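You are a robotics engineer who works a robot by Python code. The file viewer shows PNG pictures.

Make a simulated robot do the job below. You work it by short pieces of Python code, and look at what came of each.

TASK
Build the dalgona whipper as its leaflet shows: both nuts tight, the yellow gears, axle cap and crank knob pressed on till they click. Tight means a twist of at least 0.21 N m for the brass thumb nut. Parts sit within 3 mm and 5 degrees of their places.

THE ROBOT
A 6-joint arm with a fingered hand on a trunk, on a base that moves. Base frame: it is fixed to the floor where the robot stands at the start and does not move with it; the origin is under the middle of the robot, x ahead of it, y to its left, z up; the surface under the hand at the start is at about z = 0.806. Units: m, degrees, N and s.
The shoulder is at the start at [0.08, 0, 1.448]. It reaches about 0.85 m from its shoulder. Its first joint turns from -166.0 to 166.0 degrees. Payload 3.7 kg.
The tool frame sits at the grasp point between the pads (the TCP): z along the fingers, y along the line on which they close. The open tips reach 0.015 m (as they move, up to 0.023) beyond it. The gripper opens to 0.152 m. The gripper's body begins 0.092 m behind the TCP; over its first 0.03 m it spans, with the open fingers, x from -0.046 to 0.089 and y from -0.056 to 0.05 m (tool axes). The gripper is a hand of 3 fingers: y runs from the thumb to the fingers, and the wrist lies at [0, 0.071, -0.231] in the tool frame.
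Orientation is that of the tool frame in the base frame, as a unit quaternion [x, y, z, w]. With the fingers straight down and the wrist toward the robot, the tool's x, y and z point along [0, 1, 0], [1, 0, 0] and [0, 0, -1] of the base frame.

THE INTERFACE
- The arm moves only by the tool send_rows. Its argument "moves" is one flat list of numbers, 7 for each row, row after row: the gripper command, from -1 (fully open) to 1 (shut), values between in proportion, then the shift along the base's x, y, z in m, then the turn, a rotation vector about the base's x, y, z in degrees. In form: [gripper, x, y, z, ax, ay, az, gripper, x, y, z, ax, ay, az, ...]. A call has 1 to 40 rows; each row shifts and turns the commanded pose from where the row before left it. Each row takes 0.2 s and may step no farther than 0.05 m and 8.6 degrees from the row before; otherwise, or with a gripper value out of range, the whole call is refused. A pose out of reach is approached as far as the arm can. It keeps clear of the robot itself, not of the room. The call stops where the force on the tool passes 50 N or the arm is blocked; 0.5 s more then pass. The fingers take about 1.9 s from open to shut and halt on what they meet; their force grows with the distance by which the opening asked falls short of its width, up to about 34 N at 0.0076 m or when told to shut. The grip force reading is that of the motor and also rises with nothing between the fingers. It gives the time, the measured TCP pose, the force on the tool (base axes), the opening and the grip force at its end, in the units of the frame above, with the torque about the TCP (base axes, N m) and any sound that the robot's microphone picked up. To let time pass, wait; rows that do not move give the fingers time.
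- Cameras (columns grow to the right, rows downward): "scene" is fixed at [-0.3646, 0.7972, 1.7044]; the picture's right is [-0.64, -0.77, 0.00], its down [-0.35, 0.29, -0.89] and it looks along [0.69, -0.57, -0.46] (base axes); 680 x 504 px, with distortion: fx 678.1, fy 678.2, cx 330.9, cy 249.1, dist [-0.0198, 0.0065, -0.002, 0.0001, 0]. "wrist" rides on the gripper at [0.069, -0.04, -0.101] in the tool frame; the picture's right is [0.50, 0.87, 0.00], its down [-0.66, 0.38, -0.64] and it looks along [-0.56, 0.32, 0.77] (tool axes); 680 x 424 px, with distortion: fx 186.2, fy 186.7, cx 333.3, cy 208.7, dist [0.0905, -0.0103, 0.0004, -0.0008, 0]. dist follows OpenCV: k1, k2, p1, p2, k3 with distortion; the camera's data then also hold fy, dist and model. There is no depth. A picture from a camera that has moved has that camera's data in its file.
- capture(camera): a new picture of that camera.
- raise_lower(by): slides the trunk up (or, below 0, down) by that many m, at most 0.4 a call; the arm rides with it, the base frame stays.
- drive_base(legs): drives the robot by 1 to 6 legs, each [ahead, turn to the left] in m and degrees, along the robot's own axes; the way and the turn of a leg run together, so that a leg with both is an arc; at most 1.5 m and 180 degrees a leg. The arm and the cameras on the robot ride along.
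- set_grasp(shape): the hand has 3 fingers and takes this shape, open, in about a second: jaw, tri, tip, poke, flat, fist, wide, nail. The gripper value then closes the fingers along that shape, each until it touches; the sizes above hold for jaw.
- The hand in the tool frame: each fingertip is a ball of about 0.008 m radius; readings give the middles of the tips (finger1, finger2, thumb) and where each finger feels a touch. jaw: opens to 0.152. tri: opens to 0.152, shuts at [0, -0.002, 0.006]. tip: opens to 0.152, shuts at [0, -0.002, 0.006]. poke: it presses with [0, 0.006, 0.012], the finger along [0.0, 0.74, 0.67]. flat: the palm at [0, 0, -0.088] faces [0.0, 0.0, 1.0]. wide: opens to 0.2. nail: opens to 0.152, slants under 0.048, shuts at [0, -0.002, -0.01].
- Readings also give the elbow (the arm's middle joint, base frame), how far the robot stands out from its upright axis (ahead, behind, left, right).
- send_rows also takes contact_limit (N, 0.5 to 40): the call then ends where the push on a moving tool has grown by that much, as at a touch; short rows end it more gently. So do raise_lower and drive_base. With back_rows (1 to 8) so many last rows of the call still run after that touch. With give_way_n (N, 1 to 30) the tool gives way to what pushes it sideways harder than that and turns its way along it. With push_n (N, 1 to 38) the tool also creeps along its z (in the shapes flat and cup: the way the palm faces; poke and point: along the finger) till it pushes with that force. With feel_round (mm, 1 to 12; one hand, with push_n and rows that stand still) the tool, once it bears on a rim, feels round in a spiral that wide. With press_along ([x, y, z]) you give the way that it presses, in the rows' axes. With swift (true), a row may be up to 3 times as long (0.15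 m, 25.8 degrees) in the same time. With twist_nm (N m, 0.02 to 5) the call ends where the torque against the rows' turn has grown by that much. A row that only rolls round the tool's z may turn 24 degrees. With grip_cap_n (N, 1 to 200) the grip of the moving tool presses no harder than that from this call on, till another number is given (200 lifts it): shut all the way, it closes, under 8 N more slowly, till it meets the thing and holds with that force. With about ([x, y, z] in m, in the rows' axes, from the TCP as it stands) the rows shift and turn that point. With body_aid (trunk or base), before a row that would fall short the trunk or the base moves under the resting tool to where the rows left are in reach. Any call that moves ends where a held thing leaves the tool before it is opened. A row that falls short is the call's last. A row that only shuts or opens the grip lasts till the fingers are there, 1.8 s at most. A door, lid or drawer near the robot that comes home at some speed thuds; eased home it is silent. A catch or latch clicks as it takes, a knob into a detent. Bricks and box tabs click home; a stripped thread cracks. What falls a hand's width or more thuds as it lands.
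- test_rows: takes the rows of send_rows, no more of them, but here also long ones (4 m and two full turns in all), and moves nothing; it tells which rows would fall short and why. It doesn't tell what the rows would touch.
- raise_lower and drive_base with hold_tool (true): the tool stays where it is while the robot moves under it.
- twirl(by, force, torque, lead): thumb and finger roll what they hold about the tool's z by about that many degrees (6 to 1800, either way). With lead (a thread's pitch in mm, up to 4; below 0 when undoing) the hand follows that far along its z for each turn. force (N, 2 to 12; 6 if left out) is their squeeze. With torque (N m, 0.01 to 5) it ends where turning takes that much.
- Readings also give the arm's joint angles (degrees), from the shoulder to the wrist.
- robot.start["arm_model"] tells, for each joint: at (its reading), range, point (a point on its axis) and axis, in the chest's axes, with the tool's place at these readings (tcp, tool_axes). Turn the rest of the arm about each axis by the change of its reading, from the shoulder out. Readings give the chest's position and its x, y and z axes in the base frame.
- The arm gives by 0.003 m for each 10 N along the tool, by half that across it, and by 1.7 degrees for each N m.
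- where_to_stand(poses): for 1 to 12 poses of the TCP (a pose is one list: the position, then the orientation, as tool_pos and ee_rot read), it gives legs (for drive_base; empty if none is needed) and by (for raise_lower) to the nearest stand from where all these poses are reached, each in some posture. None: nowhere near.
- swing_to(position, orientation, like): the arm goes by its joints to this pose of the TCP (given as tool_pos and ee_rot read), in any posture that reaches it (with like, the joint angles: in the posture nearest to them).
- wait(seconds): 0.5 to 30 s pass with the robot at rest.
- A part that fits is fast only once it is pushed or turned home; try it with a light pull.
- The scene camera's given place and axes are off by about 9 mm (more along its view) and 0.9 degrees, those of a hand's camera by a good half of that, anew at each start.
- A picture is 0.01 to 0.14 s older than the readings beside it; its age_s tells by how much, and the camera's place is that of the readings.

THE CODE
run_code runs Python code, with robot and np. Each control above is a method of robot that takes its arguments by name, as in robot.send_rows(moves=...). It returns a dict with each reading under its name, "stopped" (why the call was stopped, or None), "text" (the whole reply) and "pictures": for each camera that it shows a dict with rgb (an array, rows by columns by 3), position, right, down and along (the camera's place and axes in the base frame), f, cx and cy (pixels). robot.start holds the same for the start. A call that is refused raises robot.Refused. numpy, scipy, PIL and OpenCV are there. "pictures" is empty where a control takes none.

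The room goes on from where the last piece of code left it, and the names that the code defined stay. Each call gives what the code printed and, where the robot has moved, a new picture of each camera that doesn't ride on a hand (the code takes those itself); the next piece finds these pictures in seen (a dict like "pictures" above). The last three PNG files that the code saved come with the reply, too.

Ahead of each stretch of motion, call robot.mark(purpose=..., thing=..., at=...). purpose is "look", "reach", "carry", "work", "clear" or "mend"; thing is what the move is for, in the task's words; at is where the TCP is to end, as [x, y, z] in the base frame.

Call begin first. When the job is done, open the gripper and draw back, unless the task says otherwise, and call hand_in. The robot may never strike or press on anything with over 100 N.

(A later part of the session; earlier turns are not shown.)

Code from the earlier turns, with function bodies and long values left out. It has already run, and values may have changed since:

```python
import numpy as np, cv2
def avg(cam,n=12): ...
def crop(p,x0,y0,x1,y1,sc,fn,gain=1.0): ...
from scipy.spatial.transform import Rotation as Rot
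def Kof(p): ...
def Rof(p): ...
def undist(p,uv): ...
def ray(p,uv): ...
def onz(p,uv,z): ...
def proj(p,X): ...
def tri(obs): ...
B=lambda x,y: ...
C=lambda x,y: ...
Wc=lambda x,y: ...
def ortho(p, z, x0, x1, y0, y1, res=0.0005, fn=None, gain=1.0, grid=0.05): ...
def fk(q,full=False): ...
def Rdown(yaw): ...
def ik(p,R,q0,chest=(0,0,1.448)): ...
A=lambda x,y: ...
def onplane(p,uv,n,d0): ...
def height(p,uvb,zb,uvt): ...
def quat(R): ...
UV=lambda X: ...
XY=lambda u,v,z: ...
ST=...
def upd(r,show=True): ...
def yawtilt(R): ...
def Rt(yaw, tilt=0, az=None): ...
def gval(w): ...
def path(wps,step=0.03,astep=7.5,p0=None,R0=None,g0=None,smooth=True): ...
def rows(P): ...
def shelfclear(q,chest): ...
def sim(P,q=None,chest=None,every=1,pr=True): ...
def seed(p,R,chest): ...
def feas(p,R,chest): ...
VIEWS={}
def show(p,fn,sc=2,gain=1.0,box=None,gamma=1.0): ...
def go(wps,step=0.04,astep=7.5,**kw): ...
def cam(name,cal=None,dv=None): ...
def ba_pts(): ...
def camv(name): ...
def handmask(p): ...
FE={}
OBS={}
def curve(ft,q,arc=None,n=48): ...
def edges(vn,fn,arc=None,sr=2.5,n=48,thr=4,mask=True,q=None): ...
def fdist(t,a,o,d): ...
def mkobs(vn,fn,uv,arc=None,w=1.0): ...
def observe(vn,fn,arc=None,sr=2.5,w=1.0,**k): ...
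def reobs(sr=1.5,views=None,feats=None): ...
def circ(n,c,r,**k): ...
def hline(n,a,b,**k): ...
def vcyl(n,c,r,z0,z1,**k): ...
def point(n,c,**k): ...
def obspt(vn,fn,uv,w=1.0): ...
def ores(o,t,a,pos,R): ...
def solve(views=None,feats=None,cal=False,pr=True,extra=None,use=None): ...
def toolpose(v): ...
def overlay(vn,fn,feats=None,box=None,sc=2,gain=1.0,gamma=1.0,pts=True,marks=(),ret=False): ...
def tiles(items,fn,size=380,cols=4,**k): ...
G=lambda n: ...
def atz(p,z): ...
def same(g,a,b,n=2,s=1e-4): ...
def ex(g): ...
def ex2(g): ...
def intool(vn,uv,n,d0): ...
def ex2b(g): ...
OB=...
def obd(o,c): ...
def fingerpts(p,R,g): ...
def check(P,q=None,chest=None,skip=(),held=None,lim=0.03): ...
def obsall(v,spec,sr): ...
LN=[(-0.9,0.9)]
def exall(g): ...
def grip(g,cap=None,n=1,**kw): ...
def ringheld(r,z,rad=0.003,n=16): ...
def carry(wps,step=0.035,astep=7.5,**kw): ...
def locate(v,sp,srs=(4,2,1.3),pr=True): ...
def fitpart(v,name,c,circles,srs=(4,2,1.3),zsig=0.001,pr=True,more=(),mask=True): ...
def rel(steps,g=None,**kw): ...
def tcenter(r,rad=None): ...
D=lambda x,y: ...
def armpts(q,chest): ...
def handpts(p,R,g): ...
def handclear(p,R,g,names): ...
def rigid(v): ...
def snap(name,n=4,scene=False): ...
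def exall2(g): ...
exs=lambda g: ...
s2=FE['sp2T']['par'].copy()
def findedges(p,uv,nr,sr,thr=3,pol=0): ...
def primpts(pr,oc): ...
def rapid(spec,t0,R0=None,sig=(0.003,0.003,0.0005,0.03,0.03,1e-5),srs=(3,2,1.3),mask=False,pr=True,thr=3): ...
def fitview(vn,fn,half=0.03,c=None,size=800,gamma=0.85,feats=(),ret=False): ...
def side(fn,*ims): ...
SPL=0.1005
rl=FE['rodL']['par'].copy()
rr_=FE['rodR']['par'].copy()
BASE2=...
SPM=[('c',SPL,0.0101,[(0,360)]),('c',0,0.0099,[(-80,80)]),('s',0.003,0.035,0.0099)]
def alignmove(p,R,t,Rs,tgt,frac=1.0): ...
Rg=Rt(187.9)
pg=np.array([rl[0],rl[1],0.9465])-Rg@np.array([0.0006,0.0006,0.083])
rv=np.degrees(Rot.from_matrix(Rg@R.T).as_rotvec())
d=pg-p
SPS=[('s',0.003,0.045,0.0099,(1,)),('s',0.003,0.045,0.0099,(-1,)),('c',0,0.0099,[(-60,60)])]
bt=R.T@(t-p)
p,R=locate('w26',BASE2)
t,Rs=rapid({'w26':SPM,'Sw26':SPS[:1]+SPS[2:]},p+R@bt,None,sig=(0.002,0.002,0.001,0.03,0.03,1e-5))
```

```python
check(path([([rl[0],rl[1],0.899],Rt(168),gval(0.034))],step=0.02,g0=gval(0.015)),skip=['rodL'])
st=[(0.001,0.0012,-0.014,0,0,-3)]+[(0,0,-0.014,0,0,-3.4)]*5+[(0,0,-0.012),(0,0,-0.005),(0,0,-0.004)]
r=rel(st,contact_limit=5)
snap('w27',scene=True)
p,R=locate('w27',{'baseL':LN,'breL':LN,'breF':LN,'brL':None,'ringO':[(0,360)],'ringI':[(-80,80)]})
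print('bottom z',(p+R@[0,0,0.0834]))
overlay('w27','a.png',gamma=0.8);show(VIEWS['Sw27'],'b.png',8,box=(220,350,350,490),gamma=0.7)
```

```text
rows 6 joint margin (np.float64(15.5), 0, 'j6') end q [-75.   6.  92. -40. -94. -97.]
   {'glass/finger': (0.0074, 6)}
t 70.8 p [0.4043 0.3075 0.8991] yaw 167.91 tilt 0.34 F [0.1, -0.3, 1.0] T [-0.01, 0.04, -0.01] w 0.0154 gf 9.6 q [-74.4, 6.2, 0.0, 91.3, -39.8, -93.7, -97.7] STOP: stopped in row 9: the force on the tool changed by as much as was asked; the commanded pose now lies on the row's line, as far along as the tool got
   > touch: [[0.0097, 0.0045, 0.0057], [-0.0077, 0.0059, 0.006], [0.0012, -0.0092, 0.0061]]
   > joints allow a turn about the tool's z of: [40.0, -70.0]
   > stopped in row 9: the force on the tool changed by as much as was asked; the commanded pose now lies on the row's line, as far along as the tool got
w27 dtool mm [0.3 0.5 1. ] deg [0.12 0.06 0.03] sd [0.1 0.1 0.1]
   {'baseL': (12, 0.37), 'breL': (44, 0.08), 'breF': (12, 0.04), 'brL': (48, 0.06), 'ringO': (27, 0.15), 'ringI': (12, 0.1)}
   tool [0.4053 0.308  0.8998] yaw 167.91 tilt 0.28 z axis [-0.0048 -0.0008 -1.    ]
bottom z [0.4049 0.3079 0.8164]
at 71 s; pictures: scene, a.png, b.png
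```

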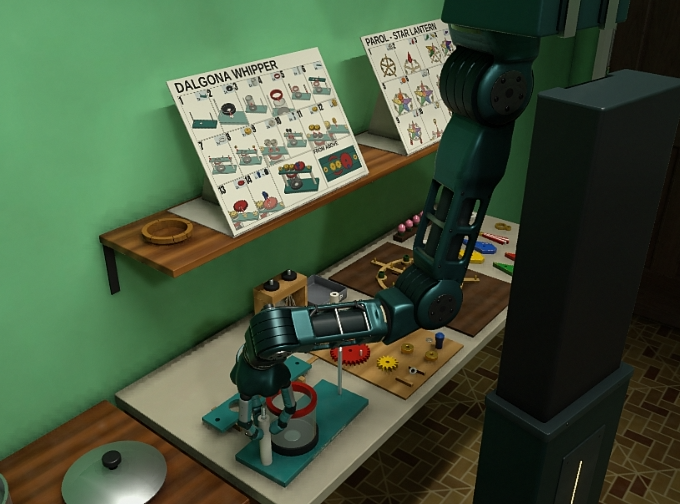

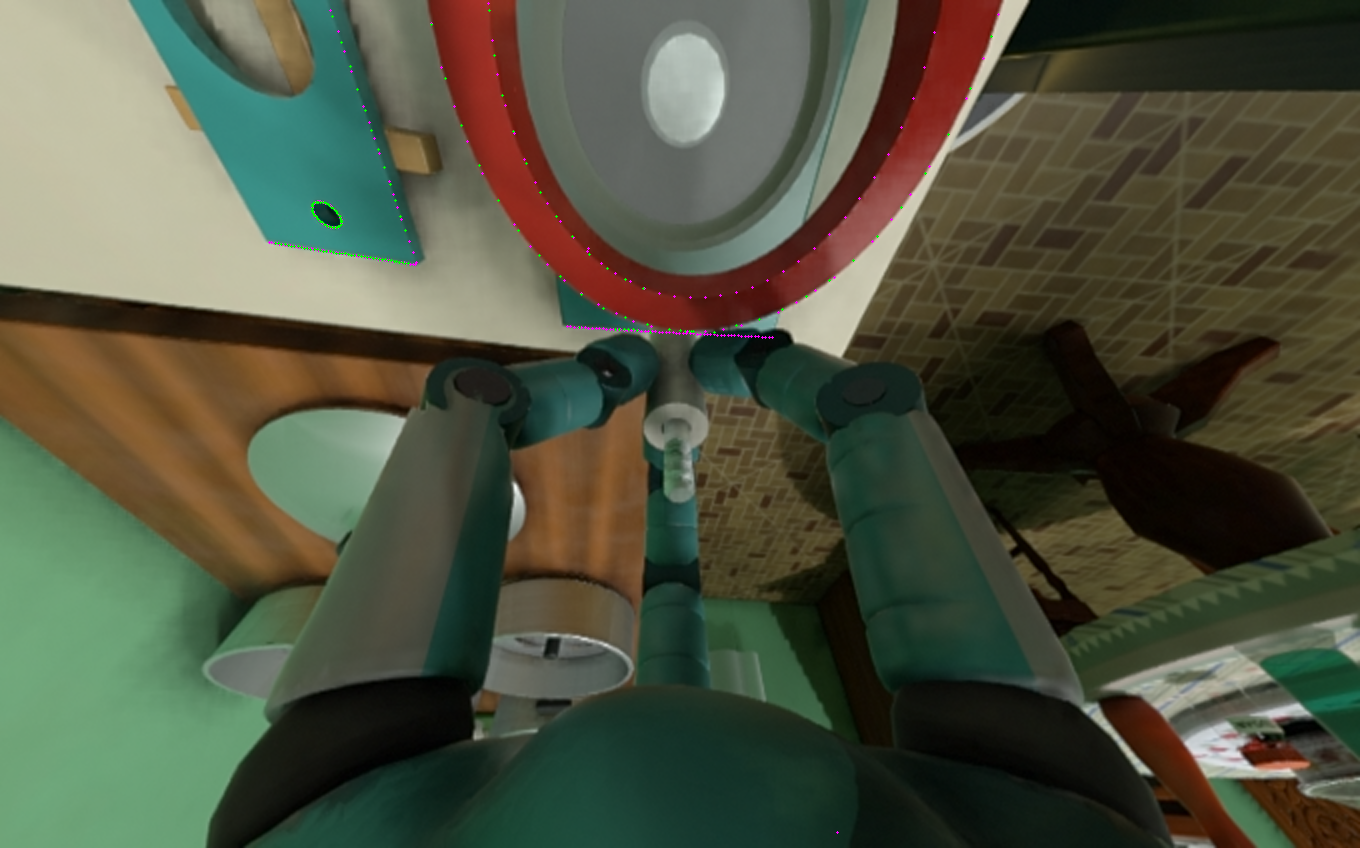

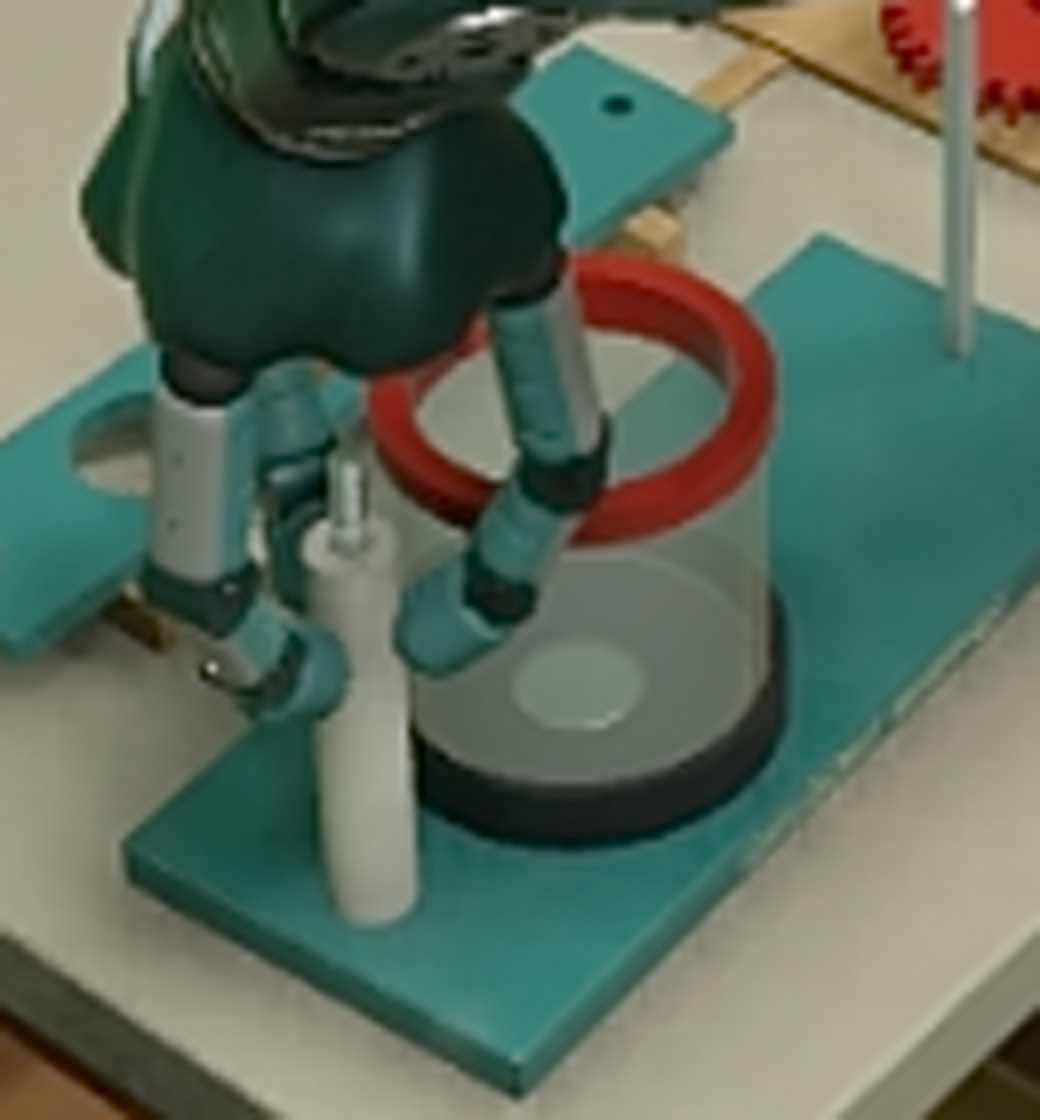

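```python
OB['spL']=('c',rl[0],rl[1],0.01,0.9165)
g_=gval(0.04)
p0=np.array([0.4046,0.3078,0.8995])
WP=[([p0[0],p0[1],0.962],None,g_,0.03),([0.45,0.24,0.985],Rt(168),g_),([0.53,0.09,0.975],Rt(160),gval(0.046)),([0.60,-0.03,0.942],Rt(152),None),([0.647,-0.058,0.925],Rt(150),None),([s2[0],s2[1],0.903],Rt(150),None)]
check(path(WP+[([s2[0],s2[1],0.881],None,None)],step=0.012,astep=4,p0=p0,g0=g_));
```

```text
rows 47 joint margin (np.float64(11.3), 3, 'j6') end q [   4.    8.   84.  -19.  -57. -149.]
   {'shelf/arm': (0.0067, 43), 'glass/finger': (0.0068, 0), 'sp2/finger': (0.0076, 42), 'spL/finger': (0.0094, 1), 'rodL/finger': (0.0113, 5), 'rodL/arm': (0.0285, 0)}
at 71 s; pictures: none, as the robot has not moved
```

```python
robot.mark(purpose='clear',thing='white spacer tube',at=[float(p0[0]),float(p0[1]),0.962])
r=grip(g_)
ST['p']=p0;ST['R']=Rt(167.9)
robot.mark(purpose='reach',thing='second white spacer tube',at=[float(s2[0]),float(s2[1]),0.881])
r=go(WP,step=0.04)
snap('w28',scene=True)
p,R=locate('w28',{'sp2':[(0,0.9)],'sp2T':None,'brR':None,'breR':LN,'matR':LN})
print('sp2 in tool',R.T@(s2[:3]-p),s2[:3]-p)
overlay('w28','a.png',gamma=0.8)
```

```text
t 72.2 p [0.4067 0.3078 0.9   ] yaw 167.91 tilt 0.34 F [0.3, 0.7, 0.5] T [-0.02, -0.03, -0.04] w 0.0396 gf 0.0 q [-74.2, 6.1, 0.0, 91.3, -39.8, -93.5, -97.7] STOP: None
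   > mean force: [-0.13, 0.44, 0.49]
   > joints allow a turn about the tool's z of: [40.0, -70.0]
   tips [[0.0236, 0.0149, 0.0054], [-0.0246, 0.014, 0.0057], [0.0005, -0.0281, 0.0056]]
t 76.3 p [ 0.6535 -0.0609  0.9061] yaw 150.16 tilt 0.26 F [-0.9, 0.4, 0.6] T [0.0, -0.03, -0.01] w 0.0452 gf 0.0 q [4.2, 8.3, 0.0, 89.7, -18.2, -62.3, -151.1] STOP: None
   > joints allow a turn about the tool's z of: [110.0, -10.0]
w28 dtool mm [1.8 0.3 0.6] deg [ 0.01 -0.06  0.03] sd [0.2 0.3 0.5]
   {'sp2': (43, 0.32), 'sp2T': (46, 0.2), 'brR': (48, 0.17), 'breR': (44, 0.07)}
   tool [ 0.6549 -0.0601  0.9056] yaw 150.23 tilt 0.20 z axis [-0.0023  0.0025 -1.    ]
sp2 in tool [ 0.0011  0.     -0.0005] [-0.0006 -0.001   0.0005]
at 76 s; pictures: scene, a.png
```

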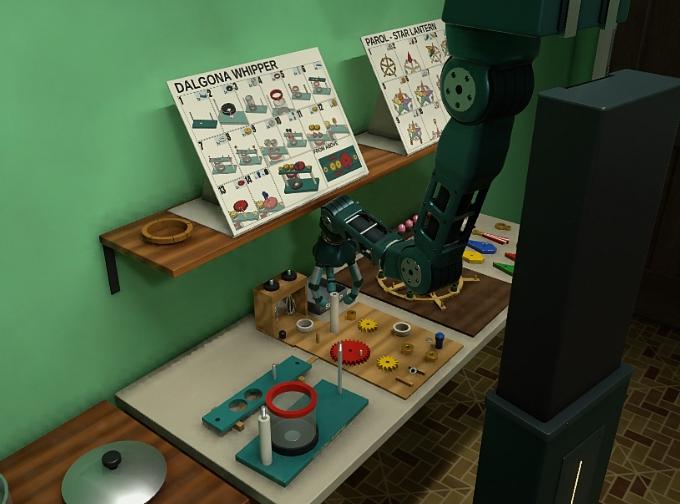

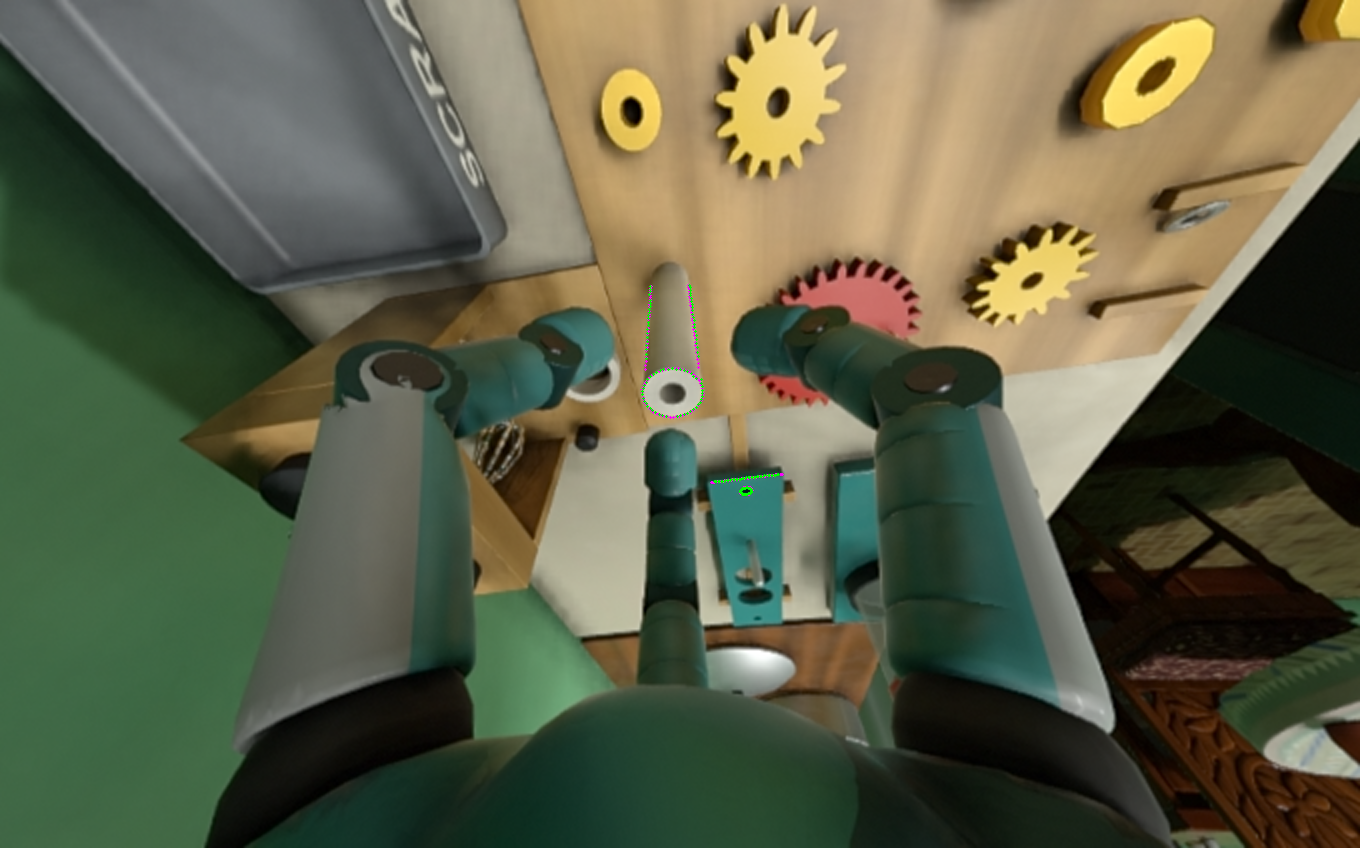

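```python
r=rel([(0.0002,-0.0009,-0.013,0,0,0,gval(0.04)),(0,0,-0.0115,0,0,0,gval(0.034))])
r=grip(1,10);print(tcenter(r))
snap('w29')
p,R=locate('w29',{'brR':None,'breR':LN,'baseR':LN,'matR':LN})
t,Rs=rapid({'w29':SPM},atz(s2,0.8057),sig=(0.001,0.001,0.0003,0.03,0.03,1e-5));bt=R.T@(t-p);print('in tool',bt)
OB.pop('sp2');OB['peg2']=('c',s2[0],s2[1],0.004,0.832)
Rg=Rt(165);tg=np.array([rr_[0],rr_[1],0.951])-Rg@np.array([0.0003,0.0005,bt[2]])
WP=[(p+[0,0,0.030],None,gval(0.015),0.01),([0.62,-0.045,0.935],Rt(151),None),([0.55,0.01,1.0],Rt(158),None),([0.495,0.06,1.03],Rt(163),None),(tg,Rg,None,0.02)]
HELD=[((0,0,z),0.01) for z in np.arange(-0.01,0.07,0.015)]
check(path(WP,step=0.015,g0=gval(0.015)),held=HELD,skip=['peg2']);
```

```text
t 77.1 p [ 0.6549 -0.0607  0.8804] yaw 150.16 tilt 0.11 F [0.4, 0.3, 0.4] T [-0.03, 0.01, -0.01] w 0.0363 gf 0.2 q [4.2, 8.6, 0.0, 83.8, -19.3, -56.9, -149.0] STOP: None
   > joints allow a turn about the tool's z of: [330.0, -10.0]
t 78.4 p [ 0.6546 -0.0607  0.8802] yaw 150.26 tilt 0.11 F [-0.8, -0.6, -1.1] T [-0.04, -0.02, 0.01] w 0.0161 gf 7.0 q [4.2, 8.5, 0.0, 83.9, -19.3, -56.9, -149.1] STOP: None
   > mean force: [0.16, -0.27, 0.14]
   > touch: [[0.0091, 0.0051, 0.0051], [-0.0072, 0.0061, 0.0052], [0.001, -0.0091, 0.006]]
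   > joints allow a turn about the tool's z of: [330.0, -10.0]
   tips [[0.0146, 0.0076, 0.0057], [-0.0127, 0.0074, 0.0045], [-0.0004, -0.0147, 0.0064]]
[0.0006 0.0005 0.0096]
w29 dtool mm [0.3 0.2 0. ] deg [ 0.02 -0.21  0.11] sd [0.6 0.7 0.6]
   {'brR': (48, 0.18), 'breR': (44, 0.17), 'baseR': (6, 1.03)}
   tool [ 0.6551 -0.0602  0.8799] yaw 150.31 tilt 0.16 z axis [ 0.0023  0.0014 -1.    ]
fit [ 0.6546 -0.0608  0.8058] axis [-0.0083  0.0144  0.9999] yaw 0.00 sd [0.09 0.15 0.24 2.16 1.36 0.01] [('w29', 'c', 48, 0.21), ('w29', 'c', 22, 0.09), ('w29', 's', 23, 0.2)]
in tool [0.001  0.0002 0.0741]
rows 24 joint margin (np.float64(6.2), 24, 'j4') end q [ -35.  -14.  141.  -30.  -97. -142.]
   {'table/held': (0.0034, 0), 'rodR/held': (0.0071, 24), 'shelf/arm': (0.0137, 4)}
at 78 s; pictures: scene
```

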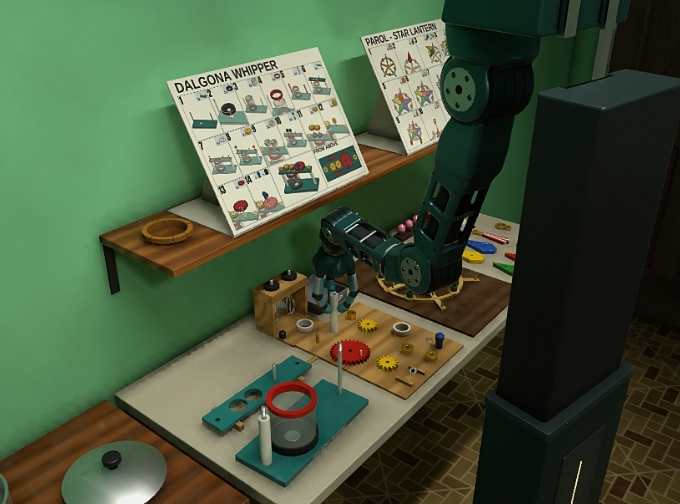

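```python
WP[0]=(p+[0,0,0.032],None,gval(0.015),0.008)
tr=robot.test_rows(moves=rows(path([(w[0],w[1],1.0)+tuple(w[3:]) for w in WP],0.035,g0=1.0)))['text'];print(tr)
if 'every row' in tr:
    robot.mark(purpose='carry',thing='second white spacer tube',at=[float(rr_[0]),float(rr_[1]),0.890])
    r=carry(WP,step=0.035)
    snap('w30',scene=True)
    BASE3={'baseF':LN,'baseR':LN,'baseB':LN,'breR':LN,'breB':LN,'brR':None,'brA':None,'ringO':[(100,260)],'ringI':[(-80,80)]}
    p,R=locate('w30',BASE3)
    t,Rs=rapid({'w30':SPM,'Sw30':SPS[:1]+SPS[2:]},p+R@bt,None,sig=(0.002,0.002,0.001,0.03,0.03,1e-5));print('to rod',rr_[:2]-t[:2],'in tool',R.T@(t-p),'top',t+Rs[:,2]*SPL)
    overlay('w30','a.png',gamma=0.8)
    side('b.png',fitview('w30',None,0.06,c=t+[0,0,0.02],feats=['rodR'],ret=True),fitview('Sw30',None,0.06,c=t+[0,0,0.02],feats=['rodR'],ret=True))
```

```text
every row is in reach
fingertips at the last pose, as now bent (base frame): [[0.452, 0.073, 1.019], [0.459, 0.099, 1.02], [0.477, 0.081, 1.019]]
t 82.1 p [0.4622 0.0835 1.0254] yaw 164.89 tilt 0.41 F [0.4, -0.5, -0.3] T [0.05, 0.01, -0.03] w 0.016 gf 6.9 q [-34.4, -14.1, 0.0, 140.9, -29.4, -97.6, -142.2] STOP: None
   > touch: [[0.0096, 0.0046, 0.0059], [-0.0068, 0.0061, 0.0049], [0.001, -0.0088, 0.0057]]
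   > joints allow a turn about the tool's z of: [30.0, -30.0]
w30 dtool mm [ 0.5  0.7 -0.4] deg [ 0.02 -0.04  0.18] sd [0.5 0.5 0.3]
   {'baseF': (26, 0.25), 'baseR': (44, 0.25), 'baseB': (25, 0.33), 'breR': (44, 0.12), 'breB': (19, 0.13), 'brR': (48, 0.12), 'ringO': (13, 0.09), 'ringI': (8, 0.12)}
   tool [0.463  0.0839 1.025 ] yaw 165.05 tilt 0.43 z axis [-0.0074 -0.0004 -1.    ]
fit [0.46   0.0857 0.9518] axis [ 0.0281 -0.0325  0.9991] yaw 0.03 sd [0.1  0.13 0.22 2.   1.39 0.01] [('w30', 'c', 48, 0.08), ('w30', 'c', 22, 0.13), ('w30', 's', 23, 0.24), ('Sw30', 's', 12, 0.04), ('Sw30', 'c', 16, 0.17)]
to rod [0.0031 0.0002] in tool [-0.0011  0.0029  0.0732] top [0.4628 0.0824 1.0522]
at 82 s; pictures: scene, a.png, b.png
```

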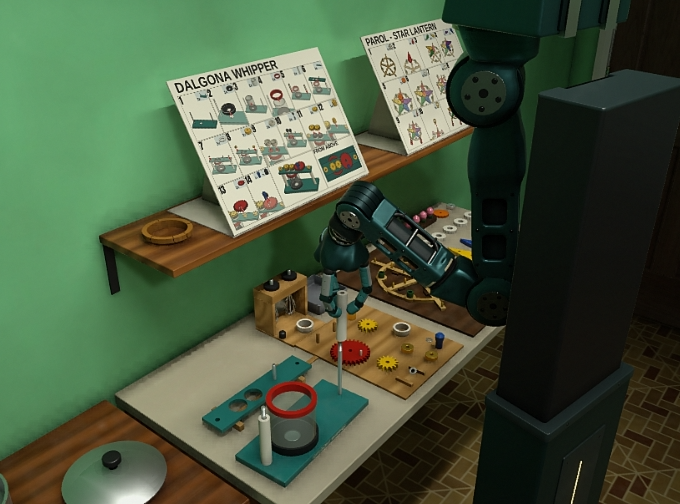

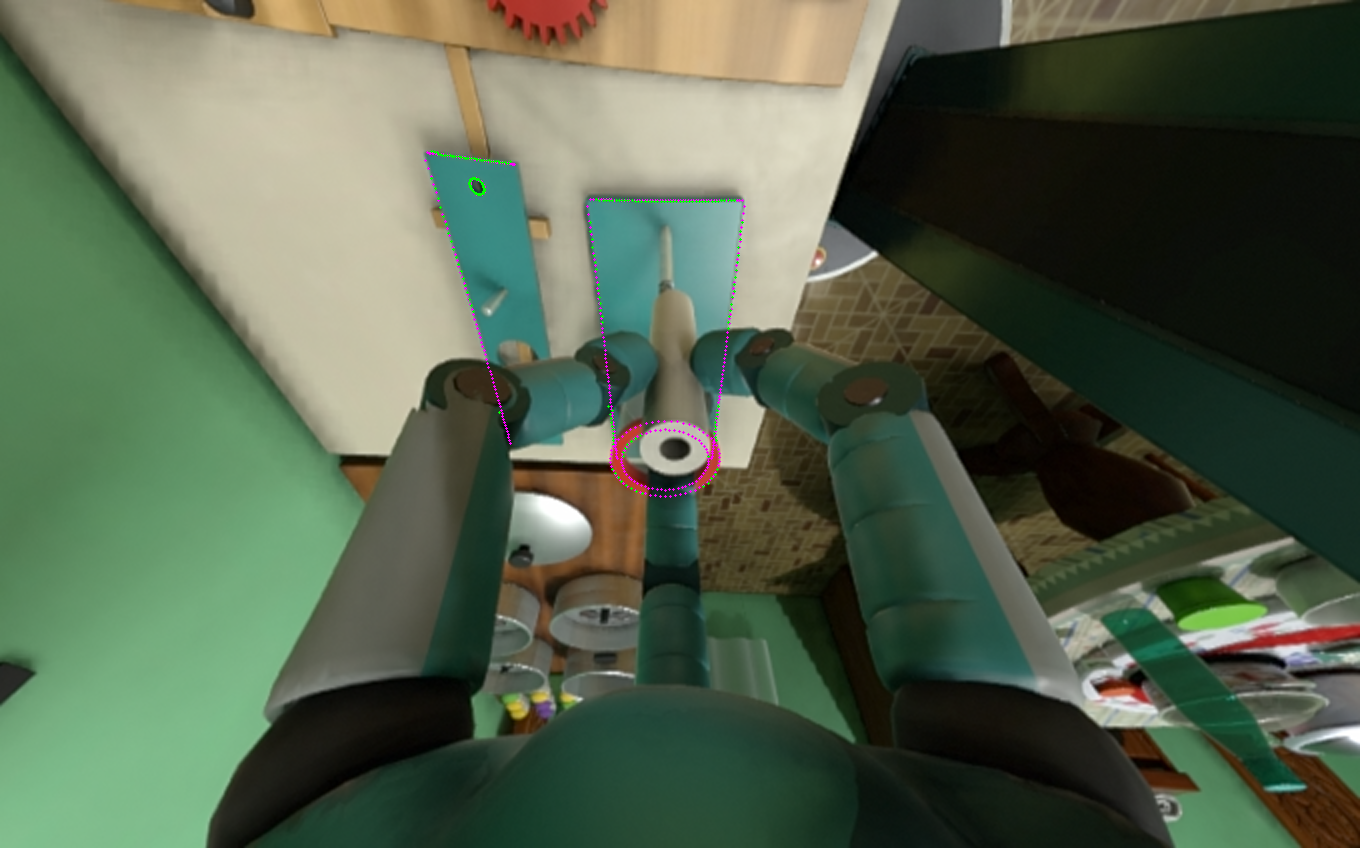

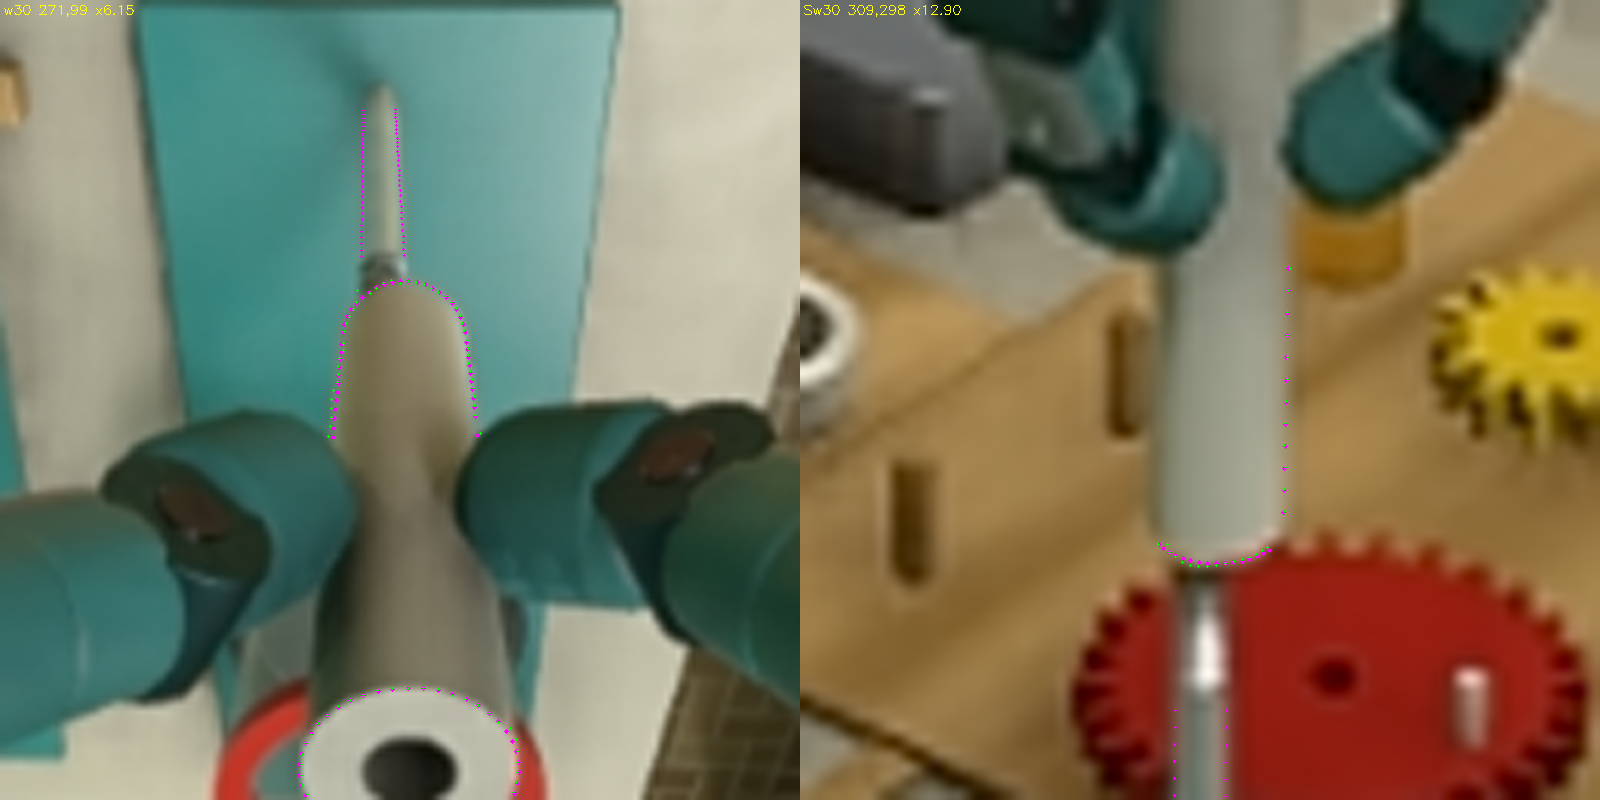

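```python
bt=R.T@(t-p);R0=R
r=rel([(0.003,0.0002,-0.0055)])
snap('w31',scene=True)
p,R=locate('w31',BASE3)
t,Rs=rapid({'w31':SPM,'Sw31':SPS[:1]+SPS[2:]},p+R@bt,Rs,sig=(0.002,0.002,0.001,0.03,0.03,1e-5));print('to rod',rr_[:2]-t[:2],'in tool',R.T@(t-p),'top',t+Rs[:,2]*SPL)
side('b.png',fitview('w31',None,0.06,c=t+[0,0,0.02],feats=['rodR'],ret=True),fitview('Sw31',None,0.06,c=t+[0,0,0.02],feats=['rodR'],ret=True))
```

```text
t 82.8 p [0.466  0.084  1.0183] yaw 164.89 tilt 0.49 F [1.0, 0.1, -0.6] T [-0.03, 0.01, -0.04] w 0.0154 gf 7.0 q [-33.9, -14.2, 0.0, 139.4, -29.0, -96.0, -141.7] STOP: None
   > touch: [[0.0092, 0.0053, 0.0063], [-0.0068, 0.0056, 0.0053], [0.0005, -0.0095, 0.0064]]
   > joints allow a turn about the tool's z of: [30.0, -30.0]
w31 dtool mm [ 0.4 -0.1 -0.4] deg [-0.02  0.05  0.15] sd [0.5 0.5 0.3]
   {'baseF': (25, 0.14), 'baseR': (44, 0.42), 'baseB': (29, 0.37), 'breR': (44, 0.17), 'breB': (19, 0.17), 'brR': (48, 0.14), 'ringO': (13, 0.15), 'ringI': (9, 0.18)}
   tool [0.4664 0.0843 1.0182] yaw 165.03 tilt 0.53 z axis [-0.0093  0.0004 -1.    ]
fit [0.4634 0.086  0.945 ] axis [ 0.0261 -0.0318  0.9992] yaw 0.03 sd [0.09 0.13 0.23 2.02 1.35 0.01] [('w31', 'c', 47, 0.08), ('w31', 'c', 22, 0.11), ('w31', 's', 24, 0.15), ('Sw31', 's', 12, 0.29), ('Sw31', 'c', 16, 0.27)]
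to rod [-0.0003 -0.0002] in tool [-0.001   0.0027  0.0732] top [0.466  0.0829 1.0455]
at 83 s; pictures: scene, b.png
```

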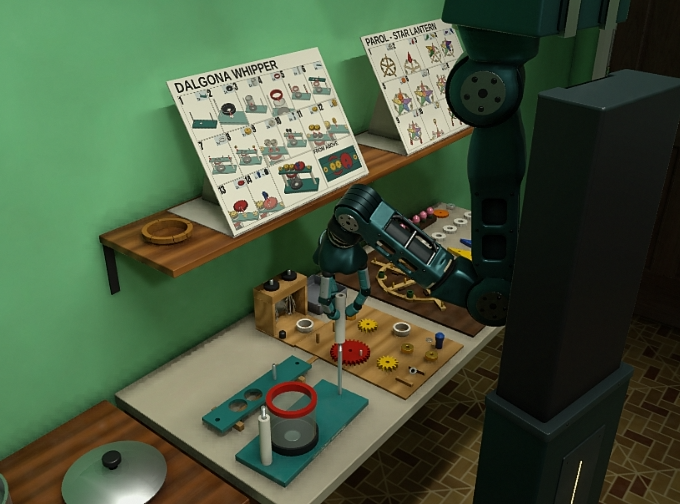

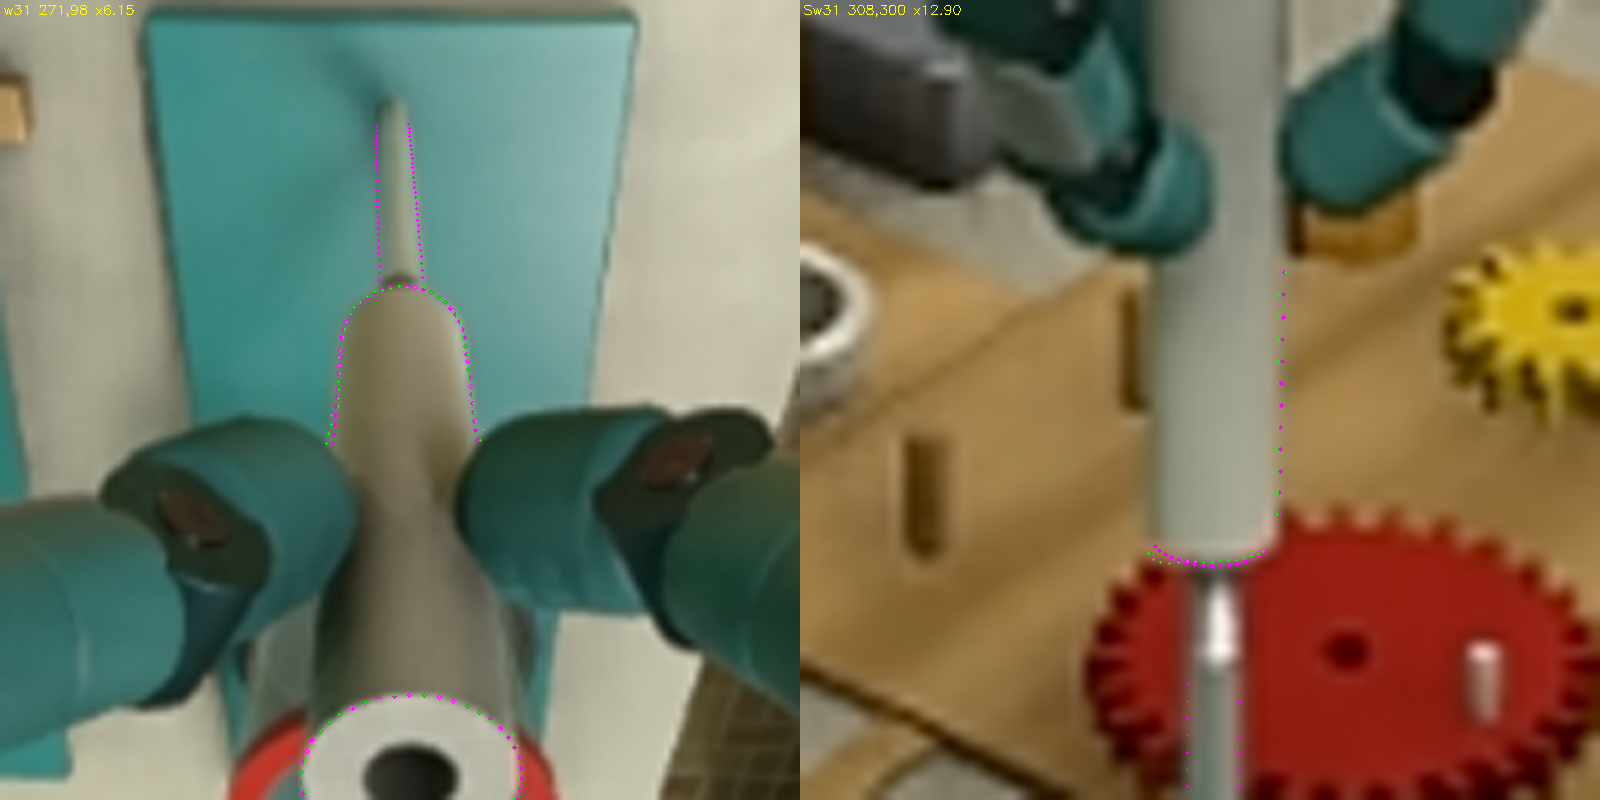

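```python
st=[(-0.0003,-0.0002,-0.002),(0,0,-0.003),(0,0,-0.004),(-0.0006,0.0007,-0.005),(-0.0007,0.0008,-0.005),(-0.0005,0.0007,-0.006)]+[(0,0,-0.016)]*6+[(0,0,-0.005),(0,0,-0.004)]
print(sum(s[2] for s in st))
r=rel(st,contact_limit=4.5)
snap('w32',scene=True)
p,R=locate('w32',dict(BASE3,baseL=LN))
print('bottom z',(p+R@[0,0,0.0732]))
overlay('w32','a.png',gamma=0.8);show(VIEWS['Sw32'],'b.png',7,box=(220,320,390,490),gamma=0.7)
```

```text
-0.13
t 84.7 p [0.4638 0.0871 0.9966] yaw 164.89 tilt 0.57 F [-0.1, 0.2, 0.7] T [-0.02, 0.01, -0.01] w 0.0161 gf 8.6 q [-34.7, -15.9, 0.0, 135.6, -29.2, -91.5, -138.5] STOP: stopped in row 7: the force on the tool changed by as much as was asked; the commanded pose now lies on the row's line, as far along as the tool got
   > touch: [[0.0088, 0.0051, 0.0061], [-0.0077, 0.0058, 0.0047], [0.0012, -0.0089, 0.0069]]
   > joints allow a turn about the tool's z of: [30.0, -30.0]
   > stopped in row 7: the force on the tool changed by as much as was asked; the commanded pose now lies on the row's line, as far along as the tool got
w32 dtool mm [ 1.3 -0.4 -0.6] deg [ 0.06 -0.05  0.14] sd [0.4 0.4 0.3]
   {'baseF': (29, 0.16), 'baseR': (44, 0.61), 'baseB': (29, 0.44), 'breR': (44, 0.11), 'breB': (16, 0.13), 'brR': (48, 0.14), 'ringO': (14, 0.17), 'ringI': (11, 0.15), 'baseL': (16, 0.25)}
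   tool [0.4656 0.0867 0.9967] yaw 165.03 tilt 0.51 z axis [-0.0089  0.0008 -1.    ]
bottom z [0.465  0.0868 0.9235]
at 85 s; pictures: scene, a.png, b.png
```

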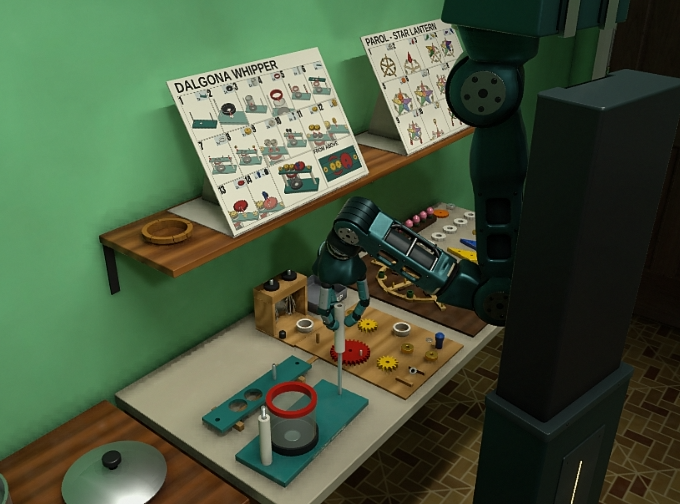

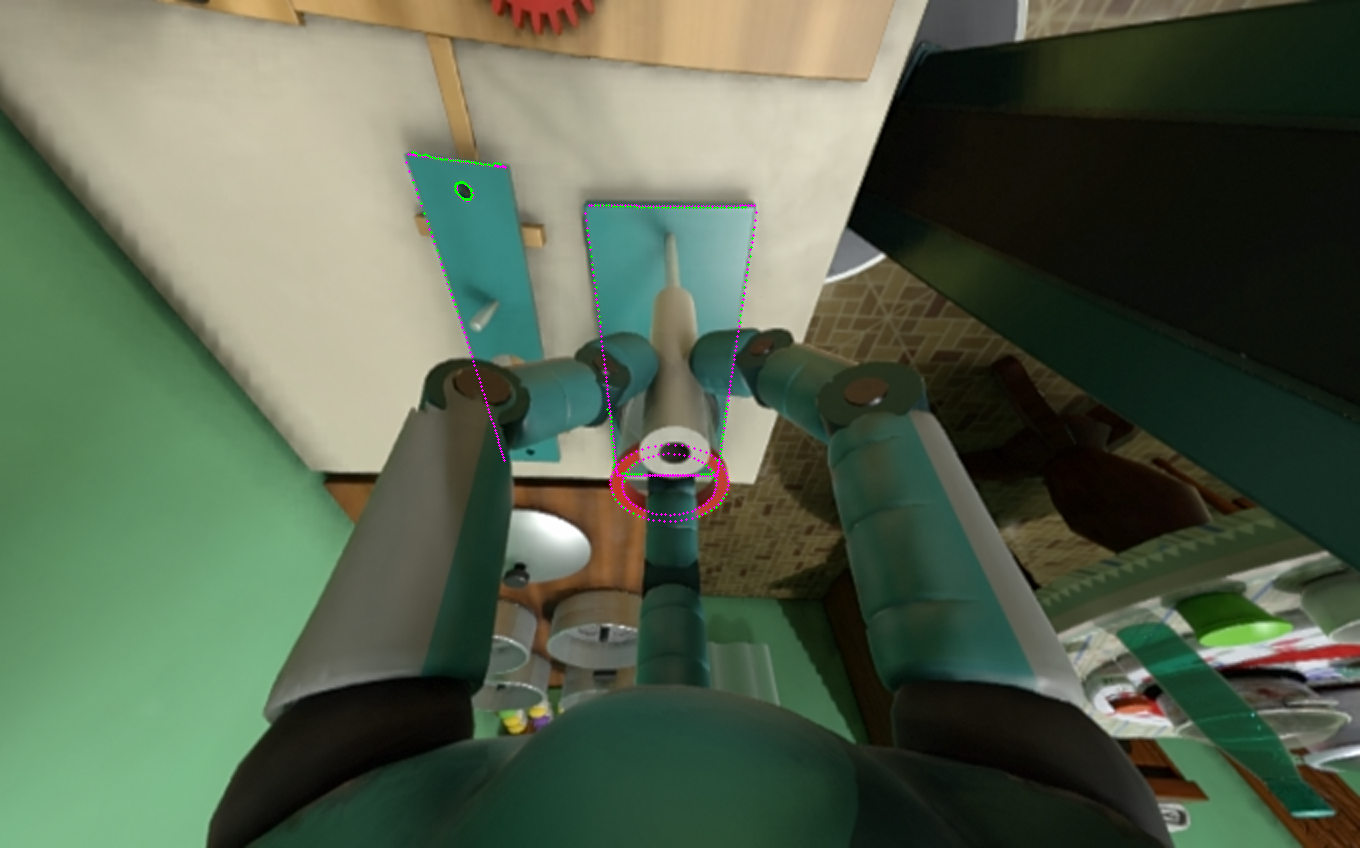

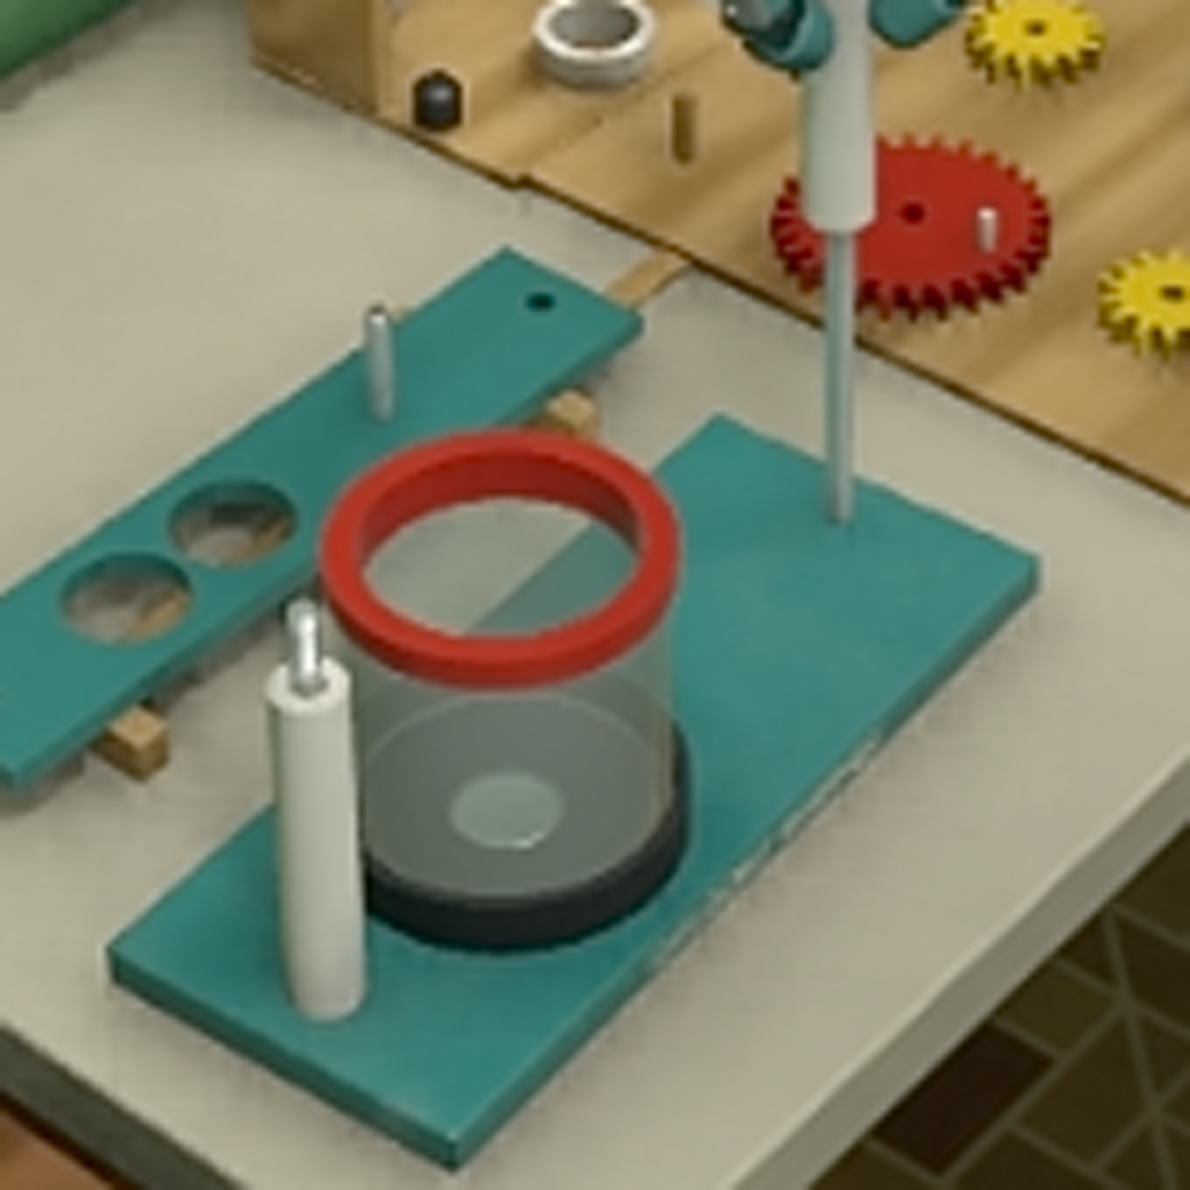

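```python
t,Rs=rapid({'w32':SPM,'Sw32':SPS[:1]+SPS[2:]},p+R@[0,0.001,0.072],None,sig=(0.002,0.002,0.001,0.03,0.03,1e-5));print('to rod',rr_[:2]-t[:2],'in tool',R.T@(t-p),'top',t+Rs[:,2]*SPL)
side('b.png',fitview('w32',None,0.06,c=t+[0,0,0.0],feats=['rodR'],ret=True),fitview('Sw32',None,0.06,c=t+[0,0,0.0],feats=['rodR'],ret=True))
for v in ['w30','w31','w32']:
    observe(v,'rodR',[(0,0.8)],sr=2);o=OBS[v,'rodR'];q=camv(v);print(v,np.median(ores(o,'vcyl',FE['rodR']['par'],q['position'],Rof(q)).reshape(-1)))
tiles([('w18',atz(rl,0.925),0.025,[]),('w13',atz(rl,0.925),0.025,[]),('w2',atz(rr_,0.925),0.025,[]),('w27',atz(rl,0.93),0.02,[])],'a.png')
```

```text
fit [0.4625 0.0867 0.924 ] axis [ 0.0274 -0.0056  0.9996] yaw 0.00 sd [0.09 0.13 0.21 2.04 1.33 0.01] [('w32', 'c', 48, 0.12), ('w32', 'c', 22, 0.11), ('w32', 's', 24, 0.2), ('Sw32', 's', 12, 0.1), ('Sw32', 'c', 16, 0.13)]
to rod [ 0.0006 -0.0008] in tool [0.0007 0.0024 0.0726] top [0.4652 0.0861 1.0245]
w30 0.10138394673821621
w31 0.1480143357814415
w32 0.08106790263544802
at 85 s; pictures: b.png, a.png
```

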